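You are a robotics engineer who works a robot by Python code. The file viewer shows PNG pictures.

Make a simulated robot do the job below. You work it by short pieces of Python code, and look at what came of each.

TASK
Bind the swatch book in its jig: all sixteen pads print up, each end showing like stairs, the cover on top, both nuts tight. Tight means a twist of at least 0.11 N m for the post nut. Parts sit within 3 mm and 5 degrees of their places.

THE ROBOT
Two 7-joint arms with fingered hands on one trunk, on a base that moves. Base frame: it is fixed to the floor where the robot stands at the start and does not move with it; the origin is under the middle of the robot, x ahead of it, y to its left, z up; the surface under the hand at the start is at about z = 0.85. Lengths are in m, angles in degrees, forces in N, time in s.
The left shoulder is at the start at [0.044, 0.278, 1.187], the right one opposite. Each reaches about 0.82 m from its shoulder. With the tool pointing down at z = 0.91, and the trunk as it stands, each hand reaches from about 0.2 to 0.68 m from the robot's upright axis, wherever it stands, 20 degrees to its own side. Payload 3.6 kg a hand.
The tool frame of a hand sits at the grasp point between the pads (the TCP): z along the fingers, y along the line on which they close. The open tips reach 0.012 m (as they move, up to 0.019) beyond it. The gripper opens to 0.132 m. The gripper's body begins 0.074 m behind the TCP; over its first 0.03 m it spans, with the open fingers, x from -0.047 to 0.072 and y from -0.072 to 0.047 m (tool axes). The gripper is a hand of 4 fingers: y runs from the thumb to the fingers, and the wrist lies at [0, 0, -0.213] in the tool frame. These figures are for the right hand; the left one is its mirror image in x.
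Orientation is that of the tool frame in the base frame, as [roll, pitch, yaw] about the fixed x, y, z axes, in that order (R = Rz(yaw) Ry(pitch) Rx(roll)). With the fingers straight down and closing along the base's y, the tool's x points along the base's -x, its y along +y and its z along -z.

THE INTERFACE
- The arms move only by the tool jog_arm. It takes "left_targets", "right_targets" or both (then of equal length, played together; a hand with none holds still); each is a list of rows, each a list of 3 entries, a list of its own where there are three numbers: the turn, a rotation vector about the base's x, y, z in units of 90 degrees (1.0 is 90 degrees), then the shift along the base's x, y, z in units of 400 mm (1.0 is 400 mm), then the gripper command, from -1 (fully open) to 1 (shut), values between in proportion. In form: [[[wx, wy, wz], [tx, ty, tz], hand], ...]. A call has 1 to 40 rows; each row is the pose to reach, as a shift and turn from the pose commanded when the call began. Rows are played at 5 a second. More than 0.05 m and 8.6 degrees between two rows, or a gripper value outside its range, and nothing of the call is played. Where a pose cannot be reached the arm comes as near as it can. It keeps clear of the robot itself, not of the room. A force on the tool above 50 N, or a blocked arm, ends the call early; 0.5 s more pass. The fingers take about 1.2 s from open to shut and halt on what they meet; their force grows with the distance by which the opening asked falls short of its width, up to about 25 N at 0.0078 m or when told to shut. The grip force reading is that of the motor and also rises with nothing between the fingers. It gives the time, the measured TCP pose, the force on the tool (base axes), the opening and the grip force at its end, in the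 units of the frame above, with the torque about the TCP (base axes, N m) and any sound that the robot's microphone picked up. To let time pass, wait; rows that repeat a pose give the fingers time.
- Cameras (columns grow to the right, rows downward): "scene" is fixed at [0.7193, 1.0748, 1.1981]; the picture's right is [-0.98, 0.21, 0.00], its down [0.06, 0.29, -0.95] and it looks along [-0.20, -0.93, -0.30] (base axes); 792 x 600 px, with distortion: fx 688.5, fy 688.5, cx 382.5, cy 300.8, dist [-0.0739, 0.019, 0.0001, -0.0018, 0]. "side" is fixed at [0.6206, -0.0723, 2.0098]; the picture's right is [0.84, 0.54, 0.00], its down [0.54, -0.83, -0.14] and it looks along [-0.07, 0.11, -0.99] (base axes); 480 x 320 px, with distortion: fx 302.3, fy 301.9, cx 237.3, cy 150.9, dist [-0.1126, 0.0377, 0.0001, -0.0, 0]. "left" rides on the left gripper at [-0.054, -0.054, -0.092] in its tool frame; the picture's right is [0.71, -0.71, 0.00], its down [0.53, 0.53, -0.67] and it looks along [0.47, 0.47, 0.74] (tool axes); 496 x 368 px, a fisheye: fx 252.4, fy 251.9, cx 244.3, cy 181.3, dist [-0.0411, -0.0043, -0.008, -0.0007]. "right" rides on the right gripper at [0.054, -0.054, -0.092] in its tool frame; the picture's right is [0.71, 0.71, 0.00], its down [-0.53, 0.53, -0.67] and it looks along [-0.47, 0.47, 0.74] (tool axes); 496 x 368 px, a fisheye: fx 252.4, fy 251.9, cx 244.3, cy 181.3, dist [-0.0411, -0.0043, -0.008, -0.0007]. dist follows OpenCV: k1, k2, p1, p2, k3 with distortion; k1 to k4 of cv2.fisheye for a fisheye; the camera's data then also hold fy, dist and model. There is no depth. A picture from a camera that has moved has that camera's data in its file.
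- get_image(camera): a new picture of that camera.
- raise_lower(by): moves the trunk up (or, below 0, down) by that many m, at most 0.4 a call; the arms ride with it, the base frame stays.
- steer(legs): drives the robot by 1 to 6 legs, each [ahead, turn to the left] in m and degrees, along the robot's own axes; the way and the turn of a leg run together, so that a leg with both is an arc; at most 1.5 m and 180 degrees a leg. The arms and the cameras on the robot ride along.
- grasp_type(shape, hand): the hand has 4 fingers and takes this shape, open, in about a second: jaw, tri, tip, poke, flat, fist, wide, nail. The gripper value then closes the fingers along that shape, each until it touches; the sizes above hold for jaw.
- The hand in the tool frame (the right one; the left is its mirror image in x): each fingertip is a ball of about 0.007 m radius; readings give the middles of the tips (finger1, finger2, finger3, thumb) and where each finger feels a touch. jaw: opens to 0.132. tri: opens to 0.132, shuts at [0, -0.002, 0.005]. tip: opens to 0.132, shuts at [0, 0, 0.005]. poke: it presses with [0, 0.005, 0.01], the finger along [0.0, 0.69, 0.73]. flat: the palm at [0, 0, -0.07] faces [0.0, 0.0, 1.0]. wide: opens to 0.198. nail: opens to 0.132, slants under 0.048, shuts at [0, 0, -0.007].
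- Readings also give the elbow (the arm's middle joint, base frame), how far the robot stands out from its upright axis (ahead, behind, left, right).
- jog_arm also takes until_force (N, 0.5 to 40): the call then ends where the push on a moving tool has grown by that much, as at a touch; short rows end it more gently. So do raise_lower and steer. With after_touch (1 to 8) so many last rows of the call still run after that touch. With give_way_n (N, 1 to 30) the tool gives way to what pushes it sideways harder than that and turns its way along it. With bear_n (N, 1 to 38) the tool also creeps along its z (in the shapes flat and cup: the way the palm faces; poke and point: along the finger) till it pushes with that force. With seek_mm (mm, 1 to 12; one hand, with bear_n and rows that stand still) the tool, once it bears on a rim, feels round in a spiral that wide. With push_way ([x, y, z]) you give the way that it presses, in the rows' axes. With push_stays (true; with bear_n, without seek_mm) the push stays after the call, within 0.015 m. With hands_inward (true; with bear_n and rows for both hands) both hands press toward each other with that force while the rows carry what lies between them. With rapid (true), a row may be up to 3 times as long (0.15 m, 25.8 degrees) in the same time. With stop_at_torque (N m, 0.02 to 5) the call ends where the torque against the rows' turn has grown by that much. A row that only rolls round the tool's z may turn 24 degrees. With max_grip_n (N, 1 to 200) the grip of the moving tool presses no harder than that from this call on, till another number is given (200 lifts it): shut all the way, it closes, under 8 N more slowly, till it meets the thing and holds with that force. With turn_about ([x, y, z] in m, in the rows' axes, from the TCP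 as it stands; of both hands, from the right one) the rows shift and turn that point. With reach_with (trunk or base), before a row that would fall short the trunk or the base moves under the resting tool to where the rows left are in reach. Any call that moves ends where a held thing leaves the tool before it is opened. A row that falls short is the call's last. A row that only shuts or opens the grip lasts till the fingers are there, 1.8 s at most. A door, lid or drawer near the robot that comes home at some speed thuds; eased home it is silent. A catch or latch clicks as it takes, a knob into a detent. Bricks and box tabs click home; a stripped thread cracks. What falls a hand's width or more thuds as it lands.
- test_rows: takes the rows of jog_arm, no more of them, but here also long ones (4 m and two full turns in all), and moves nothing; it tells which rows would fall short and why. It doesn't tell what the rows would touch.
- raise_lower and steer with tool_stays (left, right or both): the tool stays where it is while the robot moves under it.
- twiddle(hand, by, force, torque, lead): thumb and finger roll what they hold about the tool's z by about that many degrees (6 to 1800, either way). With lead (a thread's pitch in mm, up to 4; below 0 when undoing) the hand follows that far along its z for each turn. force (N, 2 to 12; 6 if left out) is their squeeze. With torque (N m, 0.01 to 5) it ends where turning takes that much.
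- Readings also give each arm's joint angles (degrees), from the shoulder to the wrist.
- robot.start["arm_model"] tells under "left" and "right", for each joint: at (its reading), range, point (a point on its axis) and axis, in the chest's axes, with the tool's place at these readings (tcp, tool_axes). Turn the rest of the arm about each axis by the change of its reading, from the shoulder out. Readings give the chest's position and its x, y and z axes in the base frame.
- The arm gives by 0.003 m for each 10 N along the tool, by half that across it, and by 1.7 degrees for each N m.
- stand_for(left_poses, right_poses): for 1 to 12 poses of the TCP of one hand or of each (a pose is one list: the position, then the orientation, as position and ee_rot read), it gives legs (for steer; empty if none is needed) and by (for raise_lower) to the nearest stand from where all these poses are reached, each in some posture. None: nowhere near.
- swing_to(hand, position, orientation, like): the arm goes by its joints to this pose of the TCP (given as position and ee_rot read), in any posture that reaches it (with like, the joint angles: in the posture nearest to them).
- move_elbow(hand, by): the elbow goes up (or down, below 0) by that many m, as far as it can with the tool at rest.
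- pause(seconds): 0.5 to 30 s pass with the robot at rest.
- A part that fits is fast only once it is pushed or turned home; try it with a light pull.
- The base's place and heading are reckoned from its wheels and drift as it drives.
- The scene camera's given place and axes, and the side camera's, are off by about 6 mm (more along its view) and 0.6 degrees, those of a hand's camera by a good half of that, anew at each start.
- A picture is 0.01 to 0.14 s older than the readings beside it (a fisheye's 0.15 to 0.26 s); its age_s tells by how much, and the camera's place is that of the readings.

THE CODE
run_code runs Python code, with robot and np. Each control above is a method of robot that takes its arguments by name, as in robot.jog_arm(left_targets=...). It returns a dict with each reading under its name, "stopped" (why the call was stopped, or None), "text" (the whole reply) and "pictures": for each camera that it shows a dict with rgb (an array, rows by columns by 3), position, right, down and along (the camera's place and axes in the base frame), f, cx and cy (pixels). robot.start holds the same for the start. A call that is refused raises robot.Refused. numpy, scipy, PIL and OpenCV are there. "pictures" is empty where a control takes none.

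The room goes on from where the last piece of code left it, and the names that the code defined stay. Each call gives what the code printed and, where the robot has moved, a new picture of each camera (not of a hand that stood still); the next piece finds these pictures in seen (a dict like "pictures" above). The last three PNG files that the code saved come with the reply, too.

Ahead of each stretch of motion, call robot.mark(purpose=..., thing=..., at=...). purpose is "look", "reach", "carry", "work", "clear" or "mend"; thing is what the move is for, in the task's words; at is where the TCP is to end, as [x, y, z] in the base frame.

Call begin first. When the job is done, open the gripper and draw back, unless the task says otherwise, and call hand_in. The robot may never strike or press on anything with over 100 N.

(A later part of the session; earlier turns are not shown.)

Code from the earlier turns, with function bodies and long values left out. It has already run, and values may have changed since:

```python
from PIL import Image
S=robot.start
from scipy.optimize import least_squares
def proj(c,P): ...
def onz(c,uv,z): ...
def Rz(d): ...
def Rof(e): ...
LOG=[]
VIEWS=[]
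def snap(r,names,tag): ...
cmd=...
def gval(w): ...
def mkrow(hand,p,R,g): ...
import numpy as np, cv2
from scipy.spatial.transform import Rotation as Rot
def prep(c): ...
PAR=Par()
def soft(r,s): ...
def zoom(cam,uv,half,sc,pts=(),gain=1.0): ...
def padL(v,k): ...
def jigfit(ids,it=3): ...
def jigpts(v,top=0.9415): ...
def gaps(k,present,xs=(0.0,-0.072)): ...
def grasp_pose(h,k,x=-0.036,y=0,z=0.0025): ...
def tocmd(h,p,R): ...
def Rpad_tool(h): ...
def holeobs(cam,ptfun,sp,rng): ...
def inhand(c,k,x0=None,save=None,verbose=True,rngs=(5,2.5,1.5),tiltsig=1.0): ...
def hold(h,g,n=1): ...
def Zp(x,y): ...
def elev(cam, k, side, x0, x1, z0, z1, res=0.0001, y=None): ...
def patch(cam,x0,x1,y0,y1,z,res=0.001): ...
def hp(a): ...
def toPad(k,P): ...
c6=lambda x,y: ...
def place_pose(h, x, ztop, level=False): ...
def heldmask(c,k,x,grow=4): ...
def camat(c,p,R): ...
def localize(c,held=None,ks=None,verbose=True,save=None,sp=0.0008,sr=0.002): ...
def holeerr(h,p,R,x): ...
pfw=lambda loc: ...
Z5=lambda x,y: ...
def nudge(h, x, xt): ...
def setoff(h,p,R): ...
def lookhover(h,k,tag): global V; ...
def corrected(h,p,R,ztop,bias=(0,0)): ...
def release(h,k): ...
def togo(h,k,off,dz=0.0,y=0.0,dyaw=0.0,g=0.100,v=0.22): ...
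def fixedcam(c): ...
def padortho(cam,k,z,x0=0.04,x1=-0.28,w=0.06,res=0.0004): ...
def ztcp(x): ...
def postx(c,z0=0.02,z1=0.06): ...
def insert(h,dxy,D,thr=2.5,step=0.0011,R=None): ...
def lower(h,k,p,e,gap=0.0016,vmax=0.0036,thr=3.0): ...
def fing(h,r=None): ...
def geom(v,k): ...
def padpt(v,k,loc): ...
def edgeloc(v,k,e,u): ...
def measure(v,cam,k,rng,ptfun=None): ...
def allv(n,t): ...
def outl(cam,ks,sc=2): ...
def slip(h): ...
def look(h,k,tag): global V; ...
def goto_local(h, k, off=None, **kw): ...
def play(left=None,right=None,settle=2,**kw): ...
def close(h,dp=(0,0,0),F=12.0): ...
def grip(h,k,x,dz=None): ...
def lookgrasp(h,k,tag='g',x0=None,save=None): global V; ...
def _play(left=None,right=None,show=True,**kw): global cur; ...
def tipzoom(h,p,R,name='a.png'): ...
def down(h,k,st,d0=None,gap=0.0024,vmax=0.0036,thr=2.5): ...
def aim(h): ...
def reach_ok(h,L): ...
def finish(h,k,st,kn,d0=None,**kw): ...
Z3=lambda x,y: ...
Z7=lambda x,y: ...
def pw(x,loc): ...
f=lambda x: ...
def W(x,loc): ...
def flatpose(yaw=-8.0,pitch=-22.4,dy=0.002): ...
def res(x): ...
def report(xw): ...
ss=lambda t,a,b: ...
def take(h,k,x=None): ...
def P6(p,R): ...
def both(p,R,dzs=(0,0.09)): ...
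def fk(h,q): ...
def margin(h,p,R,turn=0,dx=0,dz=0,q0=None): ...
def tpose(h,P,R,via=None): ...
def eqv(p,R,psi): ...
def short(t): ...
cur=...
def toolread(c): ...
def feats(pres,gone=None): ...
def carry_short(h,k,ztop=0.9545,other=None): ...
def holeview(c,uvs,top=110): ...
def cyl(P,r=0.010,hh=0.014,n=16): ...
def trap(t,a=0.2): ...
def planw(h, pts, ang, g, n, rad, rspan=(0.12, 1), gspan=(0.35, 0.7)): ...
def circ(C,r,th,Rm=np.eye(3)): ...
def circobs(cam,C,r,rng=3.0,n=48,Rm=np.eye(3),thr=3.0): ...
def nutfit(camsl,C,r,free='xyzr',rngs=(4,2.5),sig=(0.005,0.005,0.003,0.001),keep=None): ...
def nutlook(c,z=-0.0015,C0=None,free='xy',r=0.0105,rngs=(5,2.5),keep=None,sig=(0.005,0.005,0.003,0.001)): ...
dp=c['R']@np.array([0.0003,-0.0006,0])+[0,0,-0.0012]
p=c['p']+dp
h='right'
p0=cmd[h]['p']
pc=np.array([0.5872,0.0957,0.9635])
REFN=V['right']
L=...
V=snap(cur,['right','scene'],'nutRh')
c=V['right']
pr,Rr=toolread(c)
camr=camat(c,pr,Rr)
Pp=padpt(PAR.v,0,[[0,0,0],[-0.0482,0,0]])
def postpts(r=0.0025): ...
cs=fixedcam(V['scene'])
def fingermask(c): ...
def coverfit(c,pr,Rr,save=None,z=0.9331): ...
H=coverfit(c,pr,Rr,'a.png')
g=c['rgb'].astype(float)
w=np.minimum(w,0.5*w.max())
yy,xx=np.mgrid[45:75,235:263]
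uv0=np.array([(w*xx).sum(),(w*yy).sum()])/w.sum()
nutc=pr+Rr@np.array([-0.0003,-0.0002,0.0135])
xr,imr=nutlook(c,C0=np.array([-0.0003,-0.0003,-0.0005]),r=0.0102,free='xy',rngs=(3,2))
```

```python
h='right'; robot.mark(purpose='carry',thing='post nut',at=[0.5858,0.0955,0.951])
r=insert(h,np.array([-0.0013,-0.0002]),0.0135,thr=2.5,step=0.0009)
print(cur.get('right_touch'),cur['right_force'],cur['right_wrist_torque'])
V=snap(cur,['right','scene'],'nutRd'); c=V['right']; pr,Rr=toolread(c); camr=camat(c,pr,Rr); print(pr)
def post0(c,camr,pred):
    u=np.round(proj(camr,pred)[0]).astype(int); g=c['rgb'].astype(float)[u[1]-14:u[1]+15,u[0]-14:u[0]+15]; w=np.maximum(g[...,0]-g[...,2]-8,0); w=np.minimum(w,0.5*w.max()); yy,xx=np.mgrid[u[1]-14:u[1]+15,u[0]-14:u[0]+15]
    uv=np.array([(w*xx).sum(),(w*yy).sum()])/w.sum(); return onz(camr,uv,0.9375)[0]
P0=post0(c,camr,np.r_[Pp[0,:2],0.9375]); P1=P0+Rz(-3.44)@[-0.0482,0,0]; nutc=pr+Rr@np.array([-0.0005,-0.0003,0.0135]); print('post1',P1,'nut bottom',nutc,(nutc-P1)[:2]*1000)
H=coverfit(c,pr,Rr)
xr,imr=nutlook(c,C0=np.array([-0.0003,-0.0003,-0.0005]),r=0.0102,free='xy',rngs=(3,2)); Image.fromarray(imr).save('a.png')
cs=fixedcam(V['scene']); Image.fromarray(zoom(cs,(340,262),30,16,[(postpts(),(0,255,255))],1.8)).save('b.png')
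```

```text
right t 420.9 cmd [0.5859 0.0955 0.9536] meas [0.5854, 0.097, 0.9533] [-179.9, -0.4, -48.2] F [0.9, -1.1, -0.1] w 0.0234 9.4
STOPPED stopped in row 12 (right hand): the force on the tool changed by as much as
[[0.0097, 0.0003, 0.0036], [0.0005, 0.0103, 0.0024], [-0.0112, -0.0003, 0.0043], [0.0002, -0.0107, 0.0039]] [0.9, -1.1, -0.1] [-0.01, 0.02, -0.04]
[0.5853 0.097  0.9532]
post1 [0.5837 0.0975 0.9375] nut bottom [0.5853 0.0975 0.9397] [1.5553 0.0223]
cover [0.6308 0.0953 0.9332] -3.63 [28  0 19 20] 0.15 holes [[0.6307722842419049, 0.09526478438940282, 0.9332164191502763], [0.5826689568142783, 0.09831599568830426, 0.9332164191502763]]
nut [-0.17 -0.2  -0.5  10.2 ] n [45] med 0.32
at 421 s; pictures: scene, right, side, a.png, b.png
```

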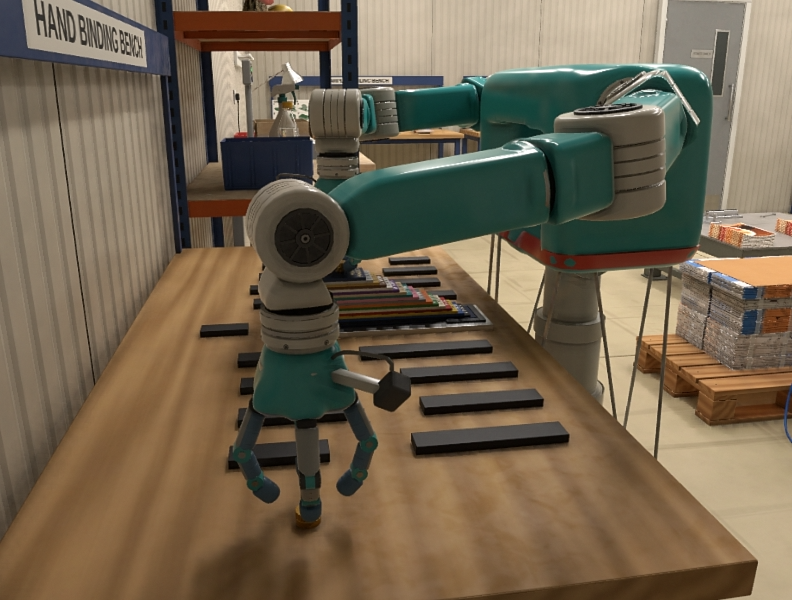

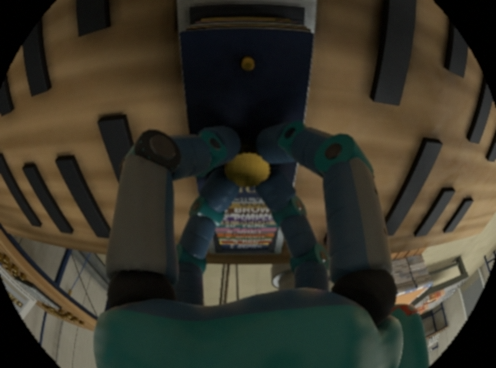

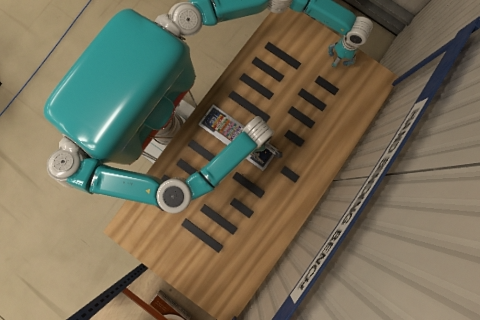

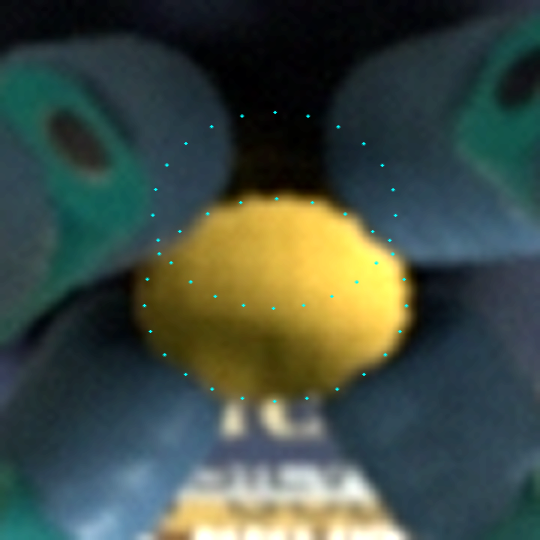

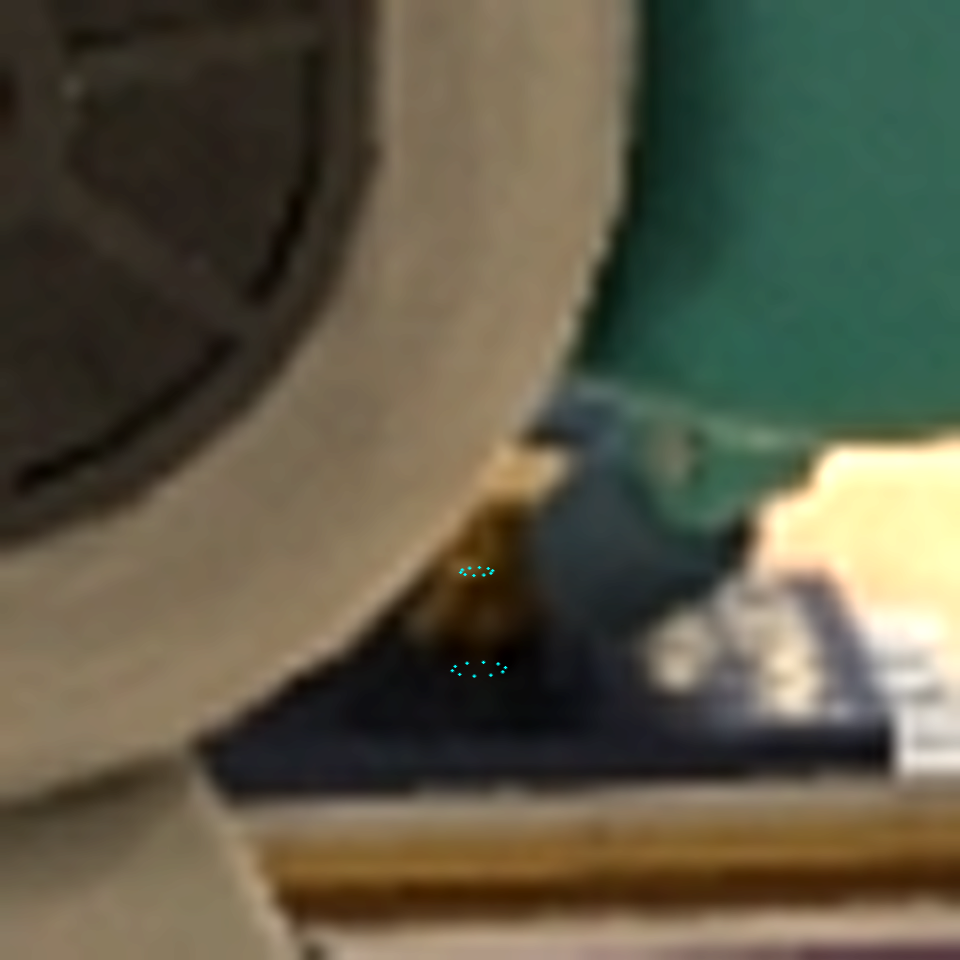

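```python
def screw(h,angs,dxy=(0,0),bear=3.0,tq=0.10,pre=0,settle=2,**kw):
    c=cmd[h]; p=c['p']+[dxy[0],dxy[1],0]
    L=[(c['p']+(p-c['p'])*min(1,(i+1)/2),c['R'],c['g']) for i in range(pre)]
    cum=np.cumsum(angs); n=len(L)+len(cum); k=min(settle,40-n)
    rows=[mkrow(h,*x) for x in L]+[[[0,0,float(-a/90)],[float(a_) for a_ in (p-c['p'])/0.4],float(c['g'])] for a in list(cum)+[cum[-1]]*k]
    if bear: kw['bear_n']=bear
    if tq: kw['stop_at_torque']=tq
    global cur
    y0=cur[h+'_joint angles'][6]; z0=cur[h+'_position'][2]
    r=robot.jog_arm(**{h+'_targets':rows},**kw); cur=r; LOG.append(r)
    if r['stopped']: cmd[h]=dict(p=np.r_[p[:2],r[h+'_position'][2]],R=Rof(r[h+'_ee_rot']),g=c['g'])
    else: cmd[h]=dict(p=np.r_[p[:2],r[h+'_position'][2]],R=Rz(-cum[-1])@c['R'],g=c['g'])
    print('t',r['clock'],'pos',r[h+'_position'],r[h+'_ee_rot'],'dq7',round(r[h+'_joint angles'][6]-y0,1),'q7',r[h+'_joint angles'][6],'dz',round((r[h+'_position'][2]-z0)*1000,1),'F',r.get(h+'_mean force',r[h+'_force']),'T',r[h+'_wrist_torque'],'w',r[h+'_grip_width'],r[h+'_gripper_force'])
    print(' touch',r.get(h+'_touch')); 
    if r['stopped']: print('STOPPED',r['stopped'])
    extra=[l for l in r['text'].split('\n') if l.split(':')[0] not in S and not any(w in l for w in('joints allow','_touch','mean force','stopped in'))]
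    if extra: print(extra)
    return r
robot.mark(purpose='work',thing='post nut',at=[0.5845,0.097,0.948])
r=screw('right',[4,8]+[12]*7+[8,4],dxy=(-0.001,0),pre=3,tq=0.09)
V=snap(cur,['right','scene'],'nutR2'); c=V['right']
cs=fixedcam(V['scene']); Image.fromarray(np.hstack([zoom(cs,(340,262),30,9,[(postpts(),(0,255,255))],1.8),zoom(c,(248,165),45,6,[],2.4)])).save('b.png')
```

```text
t 424.6 pos [0.5816, 0.0983, 0.9537] [179.9, 0.0, -156.5] dq7 107.3 q7 -39.0 dz 0.4 F [2.04, 0.54, 2.59] T [-0.02, 0.01, -0.03] w 0.0244 9.5
 touch [[0.0098, -0.0004, 0.0039], [-0.0009, 0.0102, 0.002], [-0.012, 0.0, 0.0028], [-0.0004, -0.0113, 0.0032]]
at 425 s; pictures: scene, right, side, b.png
```

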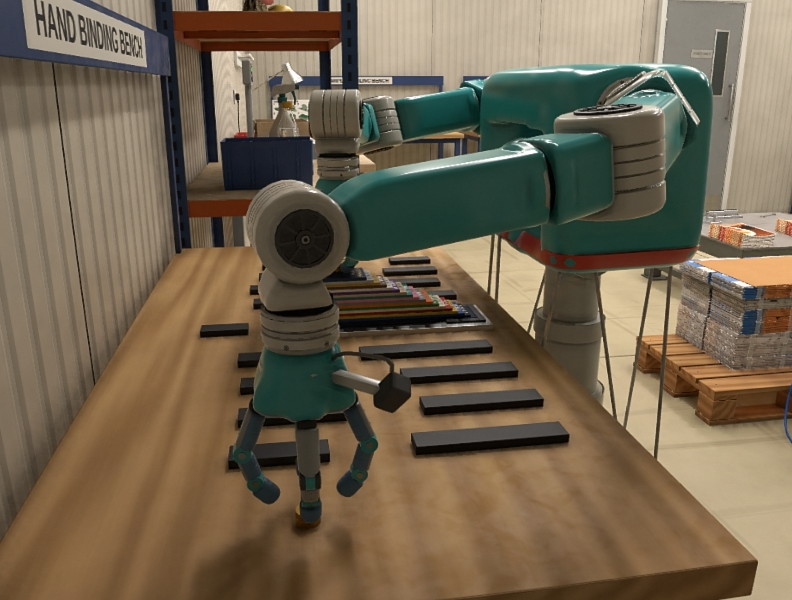

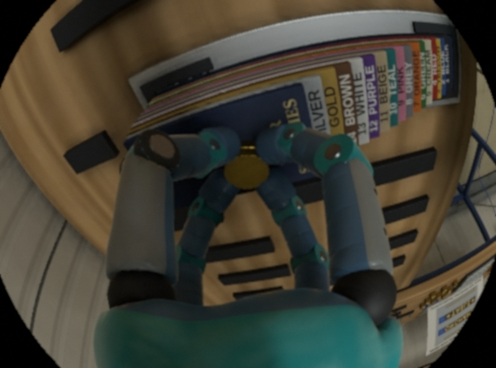

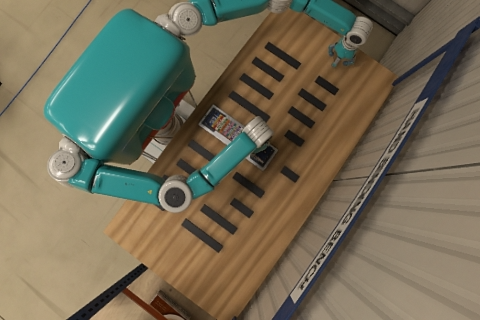

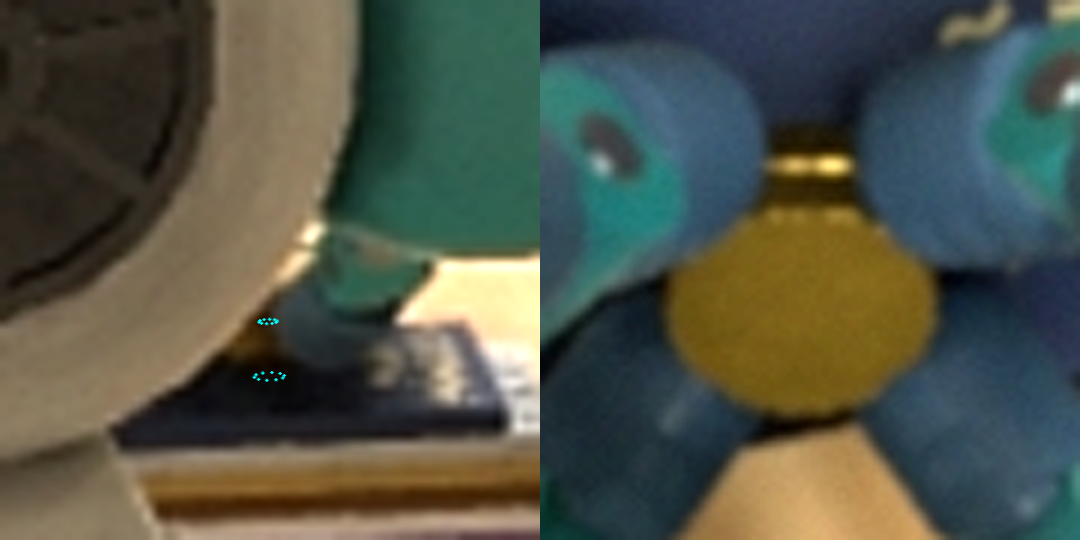

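```python
r=screw('right',[5,10]+[15]*12+[8,4],dxy=(0.0007,0.0),pre=0,tq=0.09)
V=snap(cur,['right','scene'],'nutR3'); c=V['right']; pr,Rr=toolread(c); print(pr)
cs=fixedcam(V['scene']); Image.fromarray(np.hstack([zoom(cs,(340,262),30,9,[(postpts(),(0,255,255))],1.8),zoom(c,(248,165),45,6,[],2.4)])).save('b.png')
```

```text
t 428.7 pos [0.5842, 0.0974, 0.9504] [-179.9, -0.4, -3.7] dq7 203.6 q7 164.6 dz -3.3 F [1.76, -0.67, 2.19] T [0.0, -0.02, 0.01] w 0.0246 10.4
 touch [[0.0095, -0.0007, 0.0038], [0.0001, 0.0115, 0.0024], [-0.0105, -0.0002, 0.0028], [-0.0003, -0.0113, 0.0026]]
[0.5848 0.0978 0.9511]
at 429 s; pictures: scene, right, side, b.png
```

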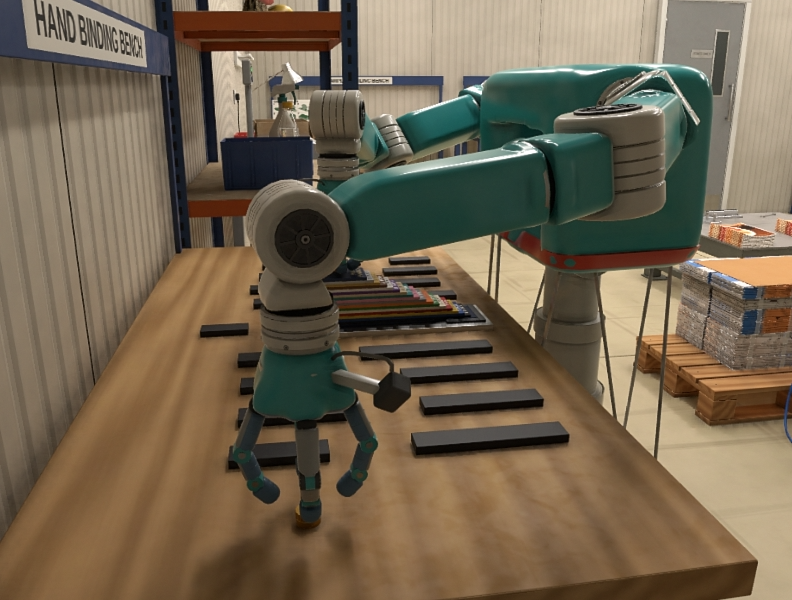

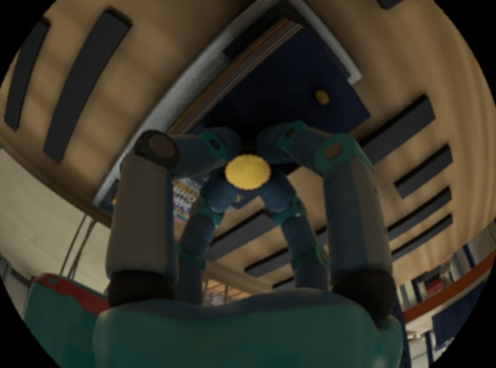

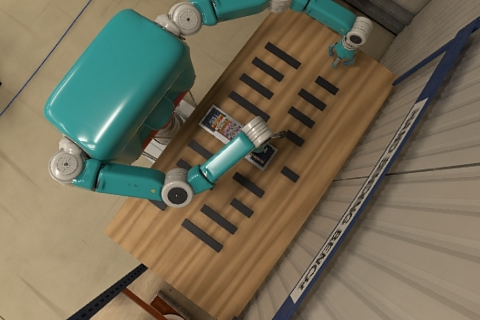

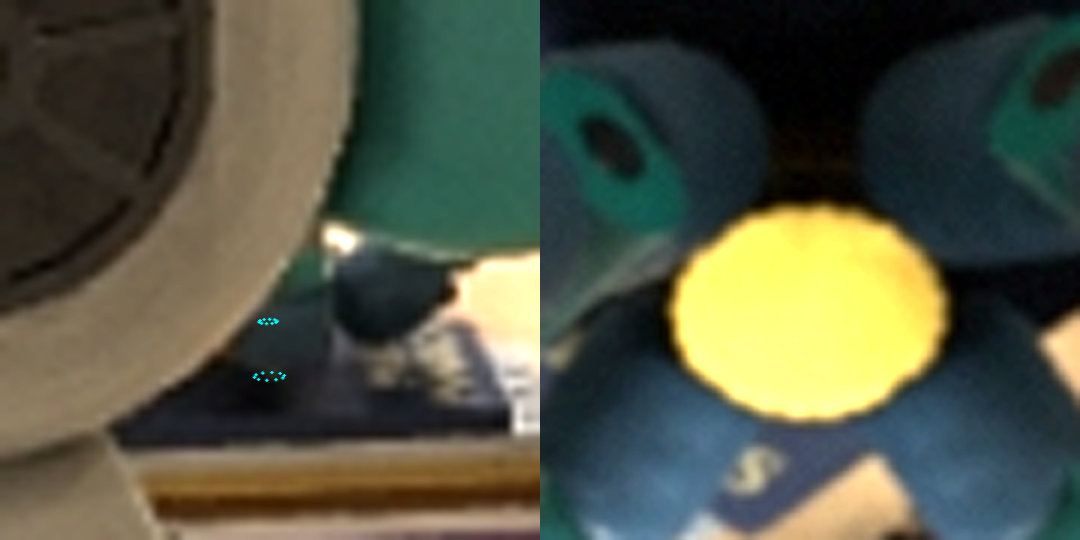

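```python
def steps(total,vmax=23.5,ramp=(8,16)):
    n=int(np.ceil((total-2*sum(ramp))/vmax)); return list(ramp)+[(total-2*sum(ramp))/n]*n+list(ramp[::-1])
def windback(h,ang,dp,F=10,wopen=0.034):
    global cur
    c=cmd[h]; t=[float(a/0.4) for a in dp]; go=gval(wopen)
    rows=[[[0,0,0],t,go]]+[[[0,0,float(a/90)],t,go] for a in np.cumsum(steps(ang))]
    rows+=[[rows[-1][0],t,gval(w)] for w in (0.028,0.012)]
    r=robot.jog_arm(**{h+'_targets':rows},max_grip_n=F); cur=r; LOG.append(r)
    cmd[h]=dict(p=c['p']+dp,R=Rz(ang)@c['R'],g=gval(0.012))
    print('t',r['clock'],'pos',r[h+'_position'],r[h+'_ee_rot'],'q7',r[h+'_joint angles'][6],'F',r.get(h+'_mean force',r[h+'_force']),'T',r[h+'_wrist_torque'],'w',r[h+'_grip_width'],r[h+'_gripper_force'],'elbow',r[h+'_elbow'])
    print(' touch',r.get(h+'_touch'))
    if r['stopped']: print('STOPPED',r['stopped'])
    return r
def nutz(h,tag):
    global V
    V=snap(cur,[h,'scene'],tag); c=V[h]; pr,Rr=toolread(c); t=np.array(cur[h+'_touch'],float); cen=t[:,:2].mean(0)+([-0.0003,0] if h=='right' else [0,0])
    x,im=nutlook(c,C0=np.r_[cen,-0.0005],r=0.0102,free='xyz',rngs=(4,2),sig=(0.0003,0.0003,0.003,1)); print(' nut top z',round(pr[2]-x[2],4),'TCP',pr); return im
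print(cur['right_elbow']); nutz('right','nutR3b')
r=windback('right',318,np.array([0.0003,-0.0001,0.0020]))
im=nutz('right','nutR4'); Image.fromarray(im).save('a.png')
```

```text
[0.4635, -0.1623, 1.0971]
nut [ 0.13 -0.53 -2.57 10.2 ] n [48] med 0.26
 nut top z 0.9537 TCP [0.5848 0.0978 0.9511]
t 434.7 pos [0.5834, 0.0969, 0.954] [179.6, -0.2, -45.8] q7 -149.2 F [0.04, -0.25, 0.25] T [0.02, 0.0, 0.01] w 0.0202 10.0 elbow [0.48, -0.1742, 1.1534]
 touch [[0.0095, 0.0001, 0.0046], [0.0, 0.0115, 0.0036], [-0.0114, 0.0002, 0.0039], [-0.0004, -0.0117, 0.0038]]
nut [-0.47  0.05  0.42 10.2 ] n [46] med 0.41
 nut top z 0.9535 TCP [0.5839 0.0969 0.9539]
at 435 s; pictures: scene, right, side, a.png
```

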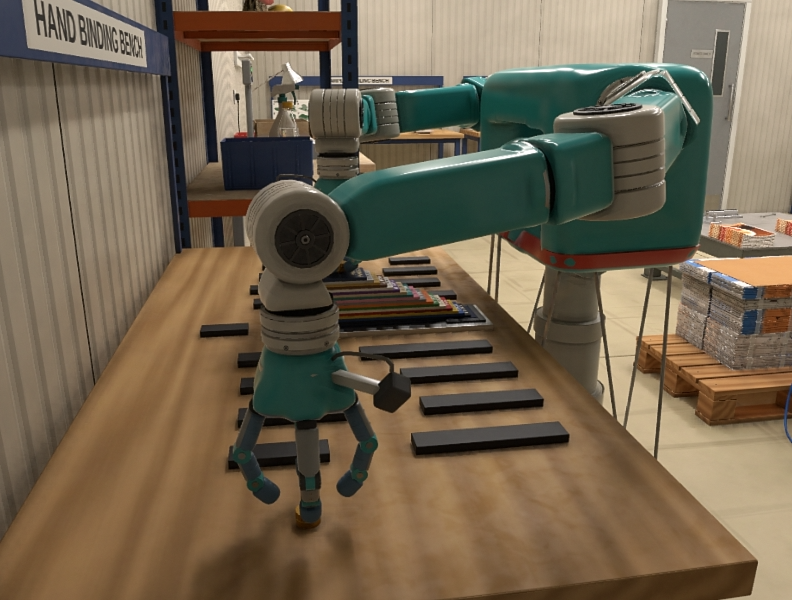

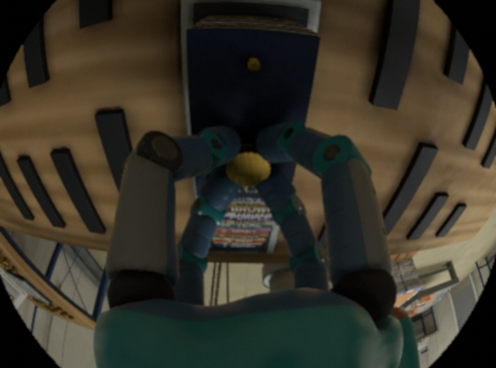

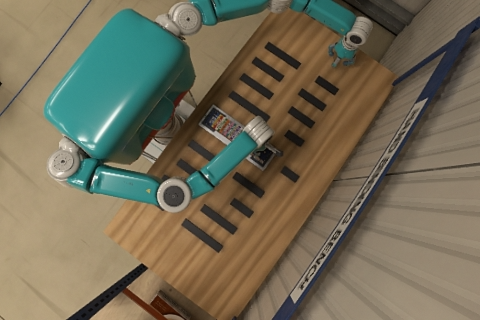

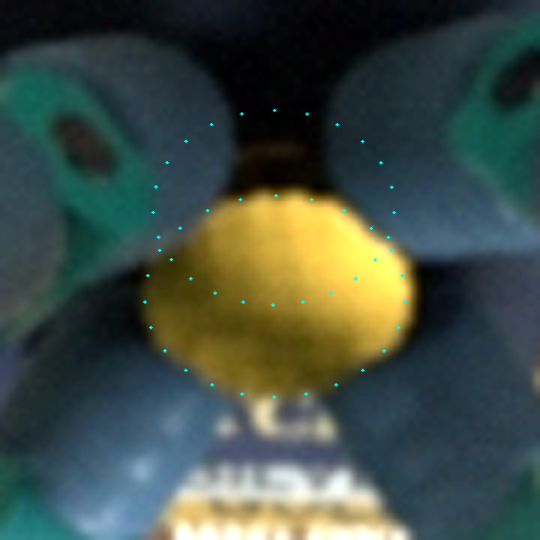

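```python
def gv(n,t): return [q for q in VIEWS if q['name']==n and q['tag']==t][-1]
def avgpic(n,k=6): return np.mean([robot.get_image(camera=n)['pictures'][n]['rgb'].astype(float) for i in range(k)],0)
now=dict(gv('scene','nutR4')); now['rgb']=avgpic('scene').round().astype(np.uint8)
ims=[zoom(fixedcam(c),(340,265),14,18,[(postpts(),(0,255,255))],3.0) for c in (gv('scene','nutRh'),gv('scene','nutRd'),now)]
Image.fromarray(np.hstack(ims)).save('a.png')
for c in (gv('scene','nutRd'),now): print(c['rgb'][254:278,338:341].astype(float).mean(1)[:,0].round(0))
for t in ('nutRd','nutR4'):
    c=gv('right',t); pr,Rr=toolread(c); coverfit(c,pr,Rr); print(pr)
```

```text
[81. 80. 81. 82. 82. 83. 85. 91. 92. 83. 69. 58. 48. 54. 34. 30. 30. 23. 12. 10.  9.  9.  9.  9.]
[80. 80. 80. 81. 82. 82. 82. 84. 89. 88. 75. 66. 52. 39. 41. 41. 39. 26. 15.  8. 11. 12. 12. 13.]
cover [0.6308 0.0953 0.9332] -3.63 [28  0 19 20] 0.15 holes [[0.6307722842419049, 0.09526478438940282, 0.9332164191502763], [0.5826689568142783, 0.09831599568830426, 0.9332164191502763]]
[0.5853 0.097  0.9532]
cover [0.632  0.0945 0.9342] -3.66 [ 0  0 22 20] 0.06 holes [[0.6319918225800478, 0.09446981155159331, 0.9342272383163539], [0.5838903464914996, 0.09755007097294582, 0.9342272383163539]]
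[0.5839 0.0969 0.9539]
at 435 s; pictures: a.png
```

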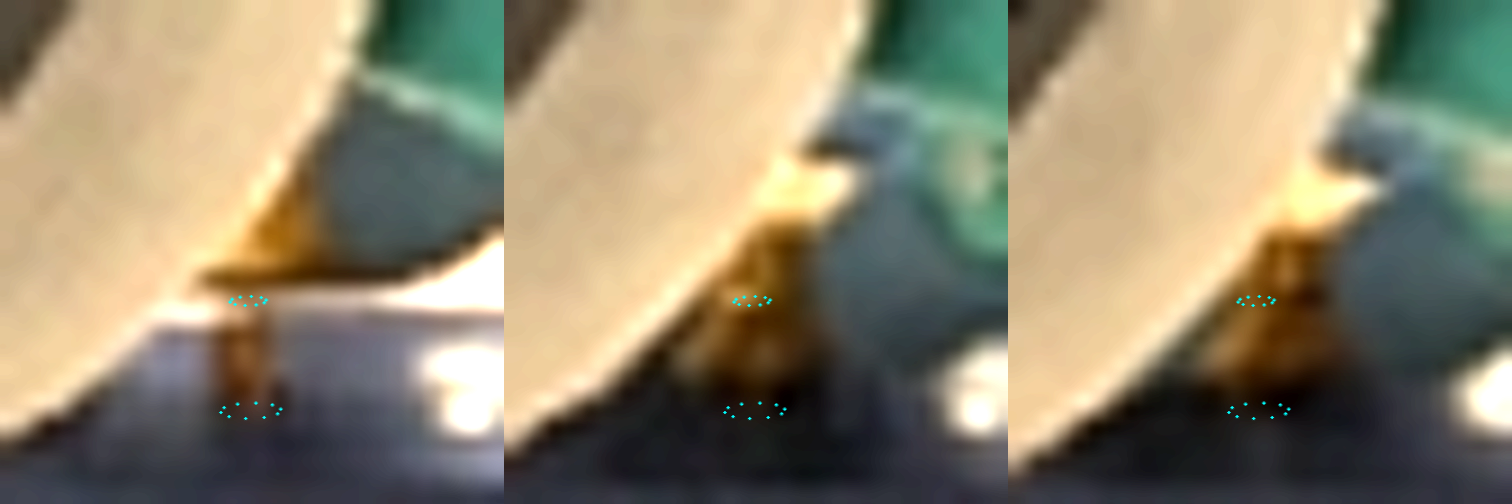

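```python
def stroke(h,ang,lead=0.0008,tq=0.08,vmax=23.5,dxy=(0,0),F=None):
    global cur
    c=cmd[h]; cum=np.cumsum(steps(ang,vmax,(8,16) if vmax>16 else (vmax/2,))); D=lead*ang/360; kw={'max_grip_n':F} if F else {}
    rows=[[[0,0,float(-a/90)],[dxy[0]/0.4,dxy[1]/0.4,float(-D*a/ang/0.4)],float(c['g'])] for a in list(cum)+[cum[-1]]]
    q0=cur[h+'_joint angles'][6]
    try: r=robot.jog_arm(**{h+'_targets':rows},stop_at_torque=tq,**kw)
    except robot.Refused as ex:
        print('refused',str(ex)[:90])
        for i,rw in enumerate(rows): rw[1][2]=float(-D/0.4*(0.5 if i<len(rows)-2 else 1))
        r=robot.jog_arm(**{h+'_targets':rows},stop_at_torque=tq,**kw)
    cur=r; LOG.append(r)
    if r['stopped']: cmd[h]=dict(p=c['p']+[dxy[0],dxy[1],-D/2],R=Rof(r[h+'_ee_rot']),g=c['g'])
    else: cmd[h]=dict(p=c['p']+[dxy[0],dxy[1],-D],R=Rz(-ang)@c['R'],g=c['g'])
    print('t',r['clock'],'pos',r[h+'_position'],r[h+'_ee_rot'],'q7',q0,'->',r[h+'_joint angles'][6],'F',r.get(h+'_mean force',r[h+'_force']),'T',r[h+'_wrist_torque'],'w',r[h+'_grip_width'],r[h+'_gripper_force'])
    if r['stopped']: print('STOPPED',r['stopped'])
    extra=[l for l in r['text'].split('\n') if l.split(':')[0] not in S and not any(w in l for w in('joints allow','_touch','mean force','stopped in'))]
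    if extra: print(extra)
    return r
robot.mark(purpose='work',thing='post nut',at=[0.584,0.097,0.948])
r=stroke('right',300)
if not r['stopped']:
    r=windback('right',300,np.array([0,0,-0.0003]),F=8)
    r=stroke('right',300)
    if not r['stopped']:
        r=windback('right',300,np.array([0,0,-0.0001]),F=8)
im=nutz('right','nutR5')
ims=[zoom(fixedcam(c),(340,265),14,18,[(postpts(),(0,255,255))],3.0) for c in (gv('scene','nutRd'),now,V['scene'])]
Image.fromarray(np.hstack(ims)).save('a.png')
```

```text
t 438.1 pos [0.5836, 0.0962, 0.9521] [179.6, -0.3, 14.1] q7 -149.2 -> 147.7 F [1.4, -0.9, -0.2] T [-0.04, -0.02, 0.06] w 0.0216 6.7
t 443.9 pos [0.5824, 0.0969, 0.9521] [179.7, -0.2, -46.0] q7 -148.9 F [0.53, -0.87, -0.35] T [0.0, -0.01, 0.03] w 0.0262 5.7 elbow [0.4827, -0.1735, 1.1515]
 touch [[0.0107, 0.0005, 0.0037], [0.0001, 0.0097, 0.0033], [-0.01, -0.0005, 0.0032], [-0.0004, -0.011, 0.0027]]
t 447.3 pos [0.584, 0.0955, 0.9523] [179.8, -0.1, 14.4] q7 -148.9 -> 147.2 F [0.5, -0.9, 0.0] T [0.01, 0.0, -0.02] w 0.025 5.5
t 453.1 pos [0.5829, 0.0982, 0.9507] [179.8, -0.2, -45.7] q7 -149.1 F [0.25, -0.63, 0.19] T [0.01, 0.02, 0.02] w 0.0199 5.7 elbow [0.4834, -0.1726, 1.155]
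 touch [[0.0111, -0.0001, 0.0052], [-0.0007, 0.0116, 0.0045], [-0.0113, 0.0002, 0.0052], [-0.0002, -0.0103, 0.0043]]
nut [ 0.4   0.23 -0.81 10.2 ] n [48] med 0.26
 nut top z 0.9525 TCP [0.5834 0.0978 0.9517]
at 453 s; pictures: scene, side, a.png
```

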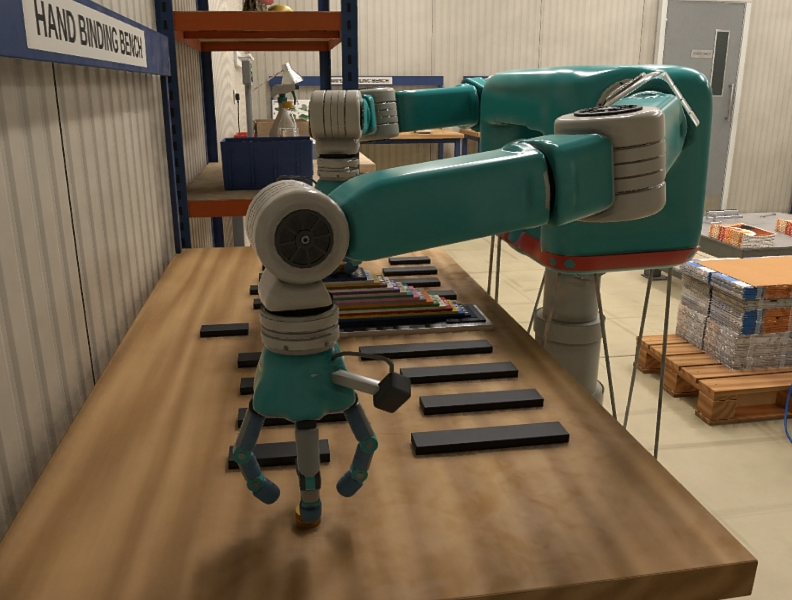

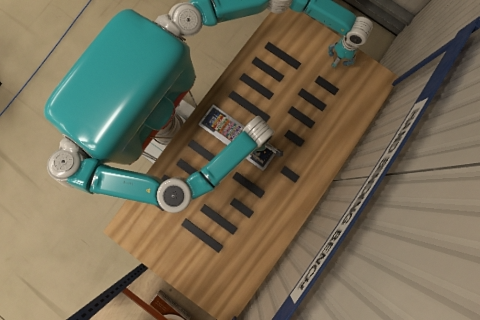

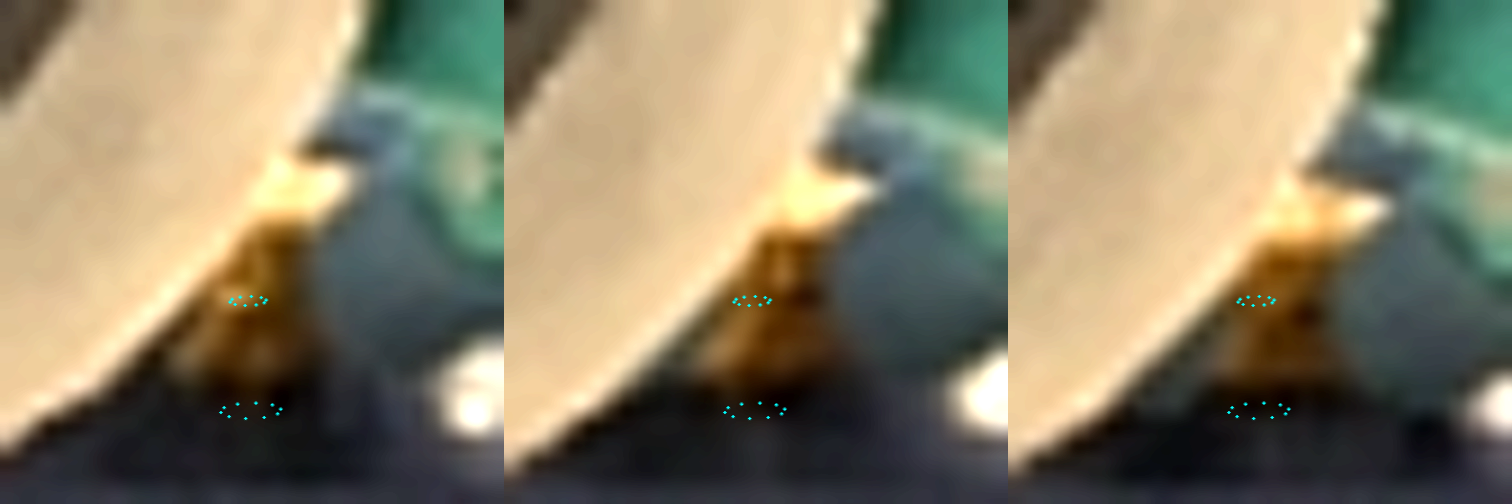

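```python
def rundown(h,n,lead=0.0007,ang=300,tq=0.08,dz=0.0):
    for i in range(n):
        r=stroke(h,ang,lead=lead,tq=tq)
        if r['stopped']: return False
        r=windback(h,ang,np.array([0,0,dz]),F=8)
        if r['stopped']: return False
        t=r.get(h+'_touch')
        if t is None or any(a is None for a in t): print('not all touch'); return False
    return True
cmd['right']['p']+=0
ok=rundown('right',3,dz=0.0002)
im=nutz('right','nutR6')
ims=[zoom(fixedcam(c),(340,265),14,18,[(postpts(),(0,255,255))],3.0) for c in (gv('scene','nutRd'),gv('scene','nutR5'),V['scene'])]
Image.fromarray(np.hstack(ims)).save('a.png')
```

```text
t 456.5 pos [0.5831, 0.0978, 0.9502] [-180.0, 0.1, 14.3] q7 -149.1 -> 147.4 F [-0.1, -0.2, 0.2] T [0.0, 0.04, 0.02] w 0.0212 6.0
t 462.4 pos [0.5828, 0.0983, 0.9514] [179.9, -0.3, -45.5] q7 -149.4 F [0.11, 0.22, 0.37] T [-0.01, -0.02, 0.02] w 0.019 7.6 elbow [0.4773, -0.1745, 1.1541]
 touch [[0.0109, -0.0005, 0.0049], [-0.0006, 0.0109, 0.0042], [-0.0093, -0.0004, 0.0051], [-0.0004, -0.0106, 0.0054]]
t 465.9 pos [0.582, 0.0977, 0.9522] [-179.7, 0.0, 36.7] q7 -149.4 -> 126.3 F [-1.6, -2.5, 0.4] T [-0.04, 0.01, -0.02] w 0.0182 7.5
STOPPED stopped in row 14 (right hand): the torque grew by the amount asked; the commanded pose is now the measured one
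nut [ 1.2   1.24  0.27 10.2 ] n [41] med 0.35
 nut top z 0.9519 TCP [0.5819 0.0988 0.9522]
at 466 s; pictures: scene, right, side, a.png
```

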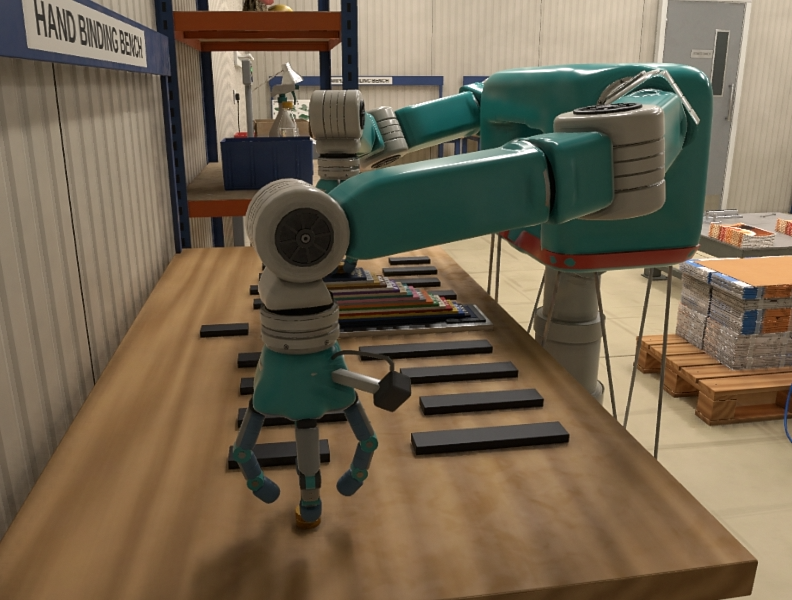

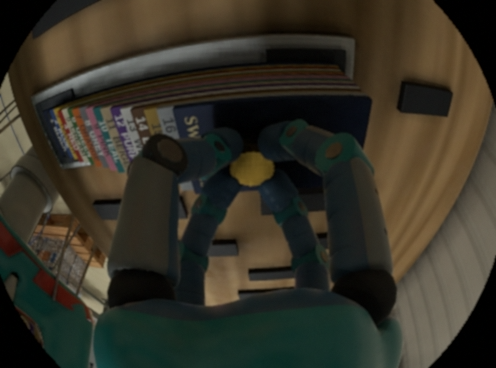

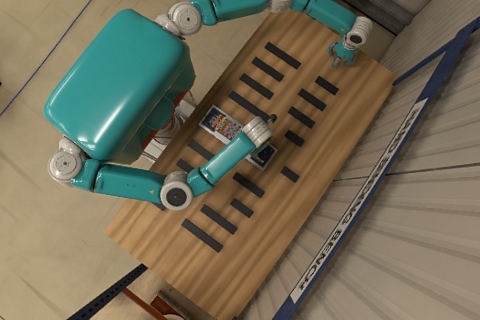

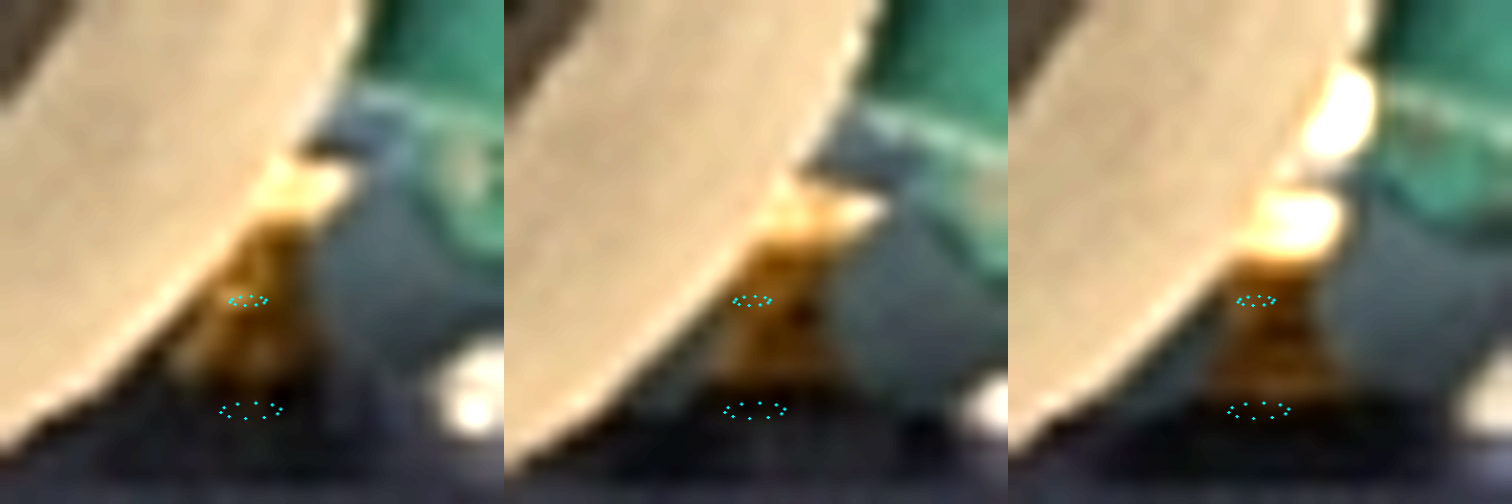

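```python
cmd['right']['p']=np.array(cur['right_position'])
r=windback('right',276,np.array([0.0005,-0.0006,-0.0010]),F=8)
ok=rundown('right',2,dz=0.0,tq=0.095)
im=nutz('right','nutR7')
ims=[zoom(fixedcam(c),(340,265),14,18,[(postpts(),(0,255,255))],3.0) for c in (gv('scene','nutRd'),gv('scene','nutR6'),V['scene'])]
Image.fromarray(np.hstack(ims)).save('a.png')
```

```text
t 470.5 pos [0.5817, 0.0964, 0.9497] [-179.6, 0.0, -47.1] q7 -147.2 F [0.33, -0.31, 0.43] T [0.01, -0.04, -0.03] w 0.0184 6.5 elbow [0.4801, -0.1742, 1.1499]
 touch [[0.0112, 0.0002, 0.005], [0.0001, 0.0095, 0.0043], [-0.01, -0.0005, 0.0045], [-0.0001, -0.0109, 0.0051]]
t 471.9 pos [0.5813, 0.0977, 0.9515] [180.0, -0.4, -82.0] q7 -147.2 -> -113.0 F [1.1, 0.8, 1.7] T [-0.03, -0.04, -0.04] w 0.0188 8.5
STOPPED stopped in row 3 (right hand): the torque grew by the amount asked; the commanded pose is now the measured one
nut [ 0.83 -1.03 -0.9  10.2 ] n [48] med 0.35
 nut top z 0.9516 TCP [0.5832 0.0979 0.9507]
at 472 s; pictures: scene, right, side, a.png
```

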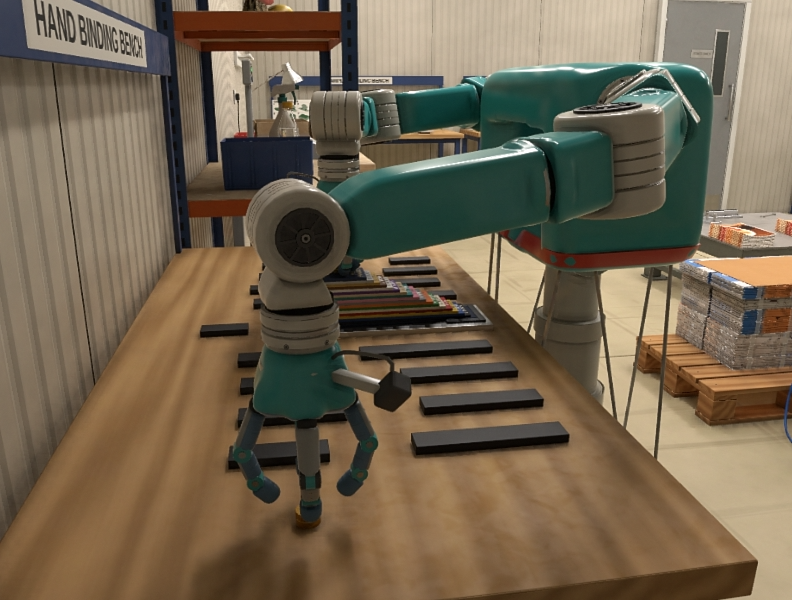

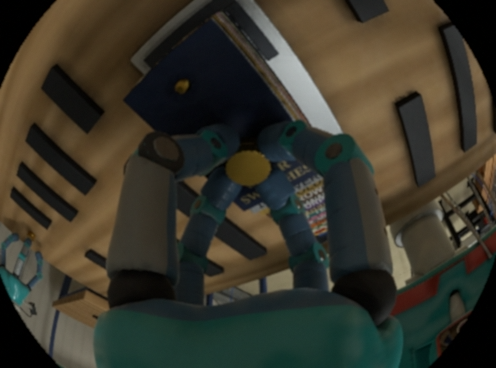

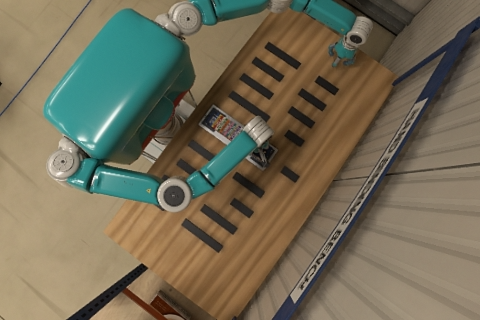

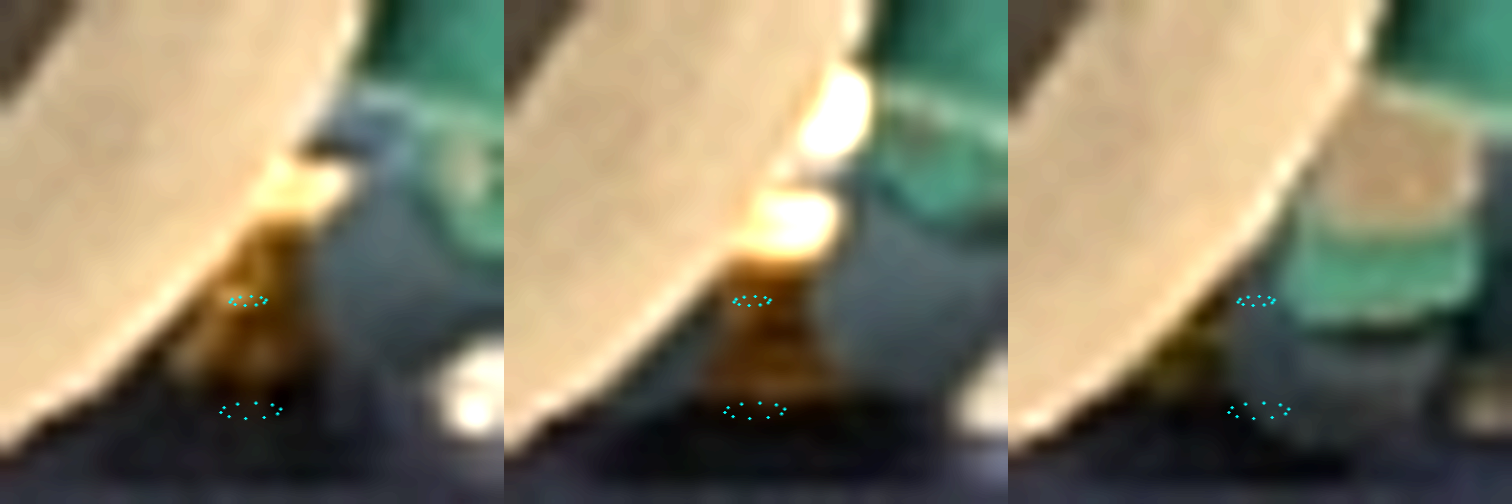

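```python
def tighten(h,step=2.5,n=24,tq=0.15,F=16):
    global cur
    c=cmd[h]; rows=[[[0,0,0],[0,0,0],1.0]]*2+[[[0,0,float(-step*(i+1)/90)],[0,0,0],1.0] for i in range(n)]
    q0=cur[h+'_joint angles'][6]; y0=cur[h+'_ee_rot'][2]
    r=robot.jog_arm(**{h+'_targets':rows},stop_at_torque=tq,max_grip_n=F); cur=r; LOG.append(r)
    cmd[h]=dict(p=np.array(r[h+'_position']),R=Rof(r[h+'_ee_rot']),g=1.0)
    print('t',r['clock'],'pos',r[h+'_position'],r[h+'_ee_rot'],'turned',round((y0-r[h+'_ee_rot'][2]+180)%360-180,1),'F',r.get(h+'_mean force',r[h+'_force']),'T',r[h+'_wrist_torque'],'w',r[h+'_grip_width'],r[h+'_gripper_force'])
    print(' touch',r.get(h+'_touch'),r[h+'_fingertips']); print(r['stopped'])
    extra=[l for l in r['text'].split('\n') if l.split(':')[0] not in S and not any(w in l for w in('joints allow','_touch','mean force','stopped in'))]
    if extra: print(extra)
    return r
A=V['right']
robot.mark(purpose='work',thing='post nut',at=[0.583,0.0975,0.951])
r=tighten('right')
V=snap(cur,['right','scene'],'nutR8')
Image.fromarray(np.hstack([zoom(c,(248,165),45,7,[],2.4) for c in (A,V['right'])])).save('a.png')
```

```text
t 474.7 pos [0.5818, 0.0975, 0.9511] [179.7, -0.4, -93.4] turned 11.4 F [0.5, -1.4, 2.0] T [0.04, -0.04, 0.12] w 0.0196 16.5
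 touch [[0.0111, 0.0001, 0.004], [0.0005, 0.0102, 0.0039], [-0.0102, -0.0006, 0.0036], [0.0003, -0.0112, 0.0052]] [[0.0143, 0.0001, 0.0042], [-0.0003, 0.0137, 0.0038], [-0.0148, -0.0002, 0.004], [0.0003, -0.015, 0.0047]]
stopped in row 8 (right hand): the torque grew by the amount asked; the commanded pose is now the measured one
at 475 s; pictures: scene, right, side, a.png
```

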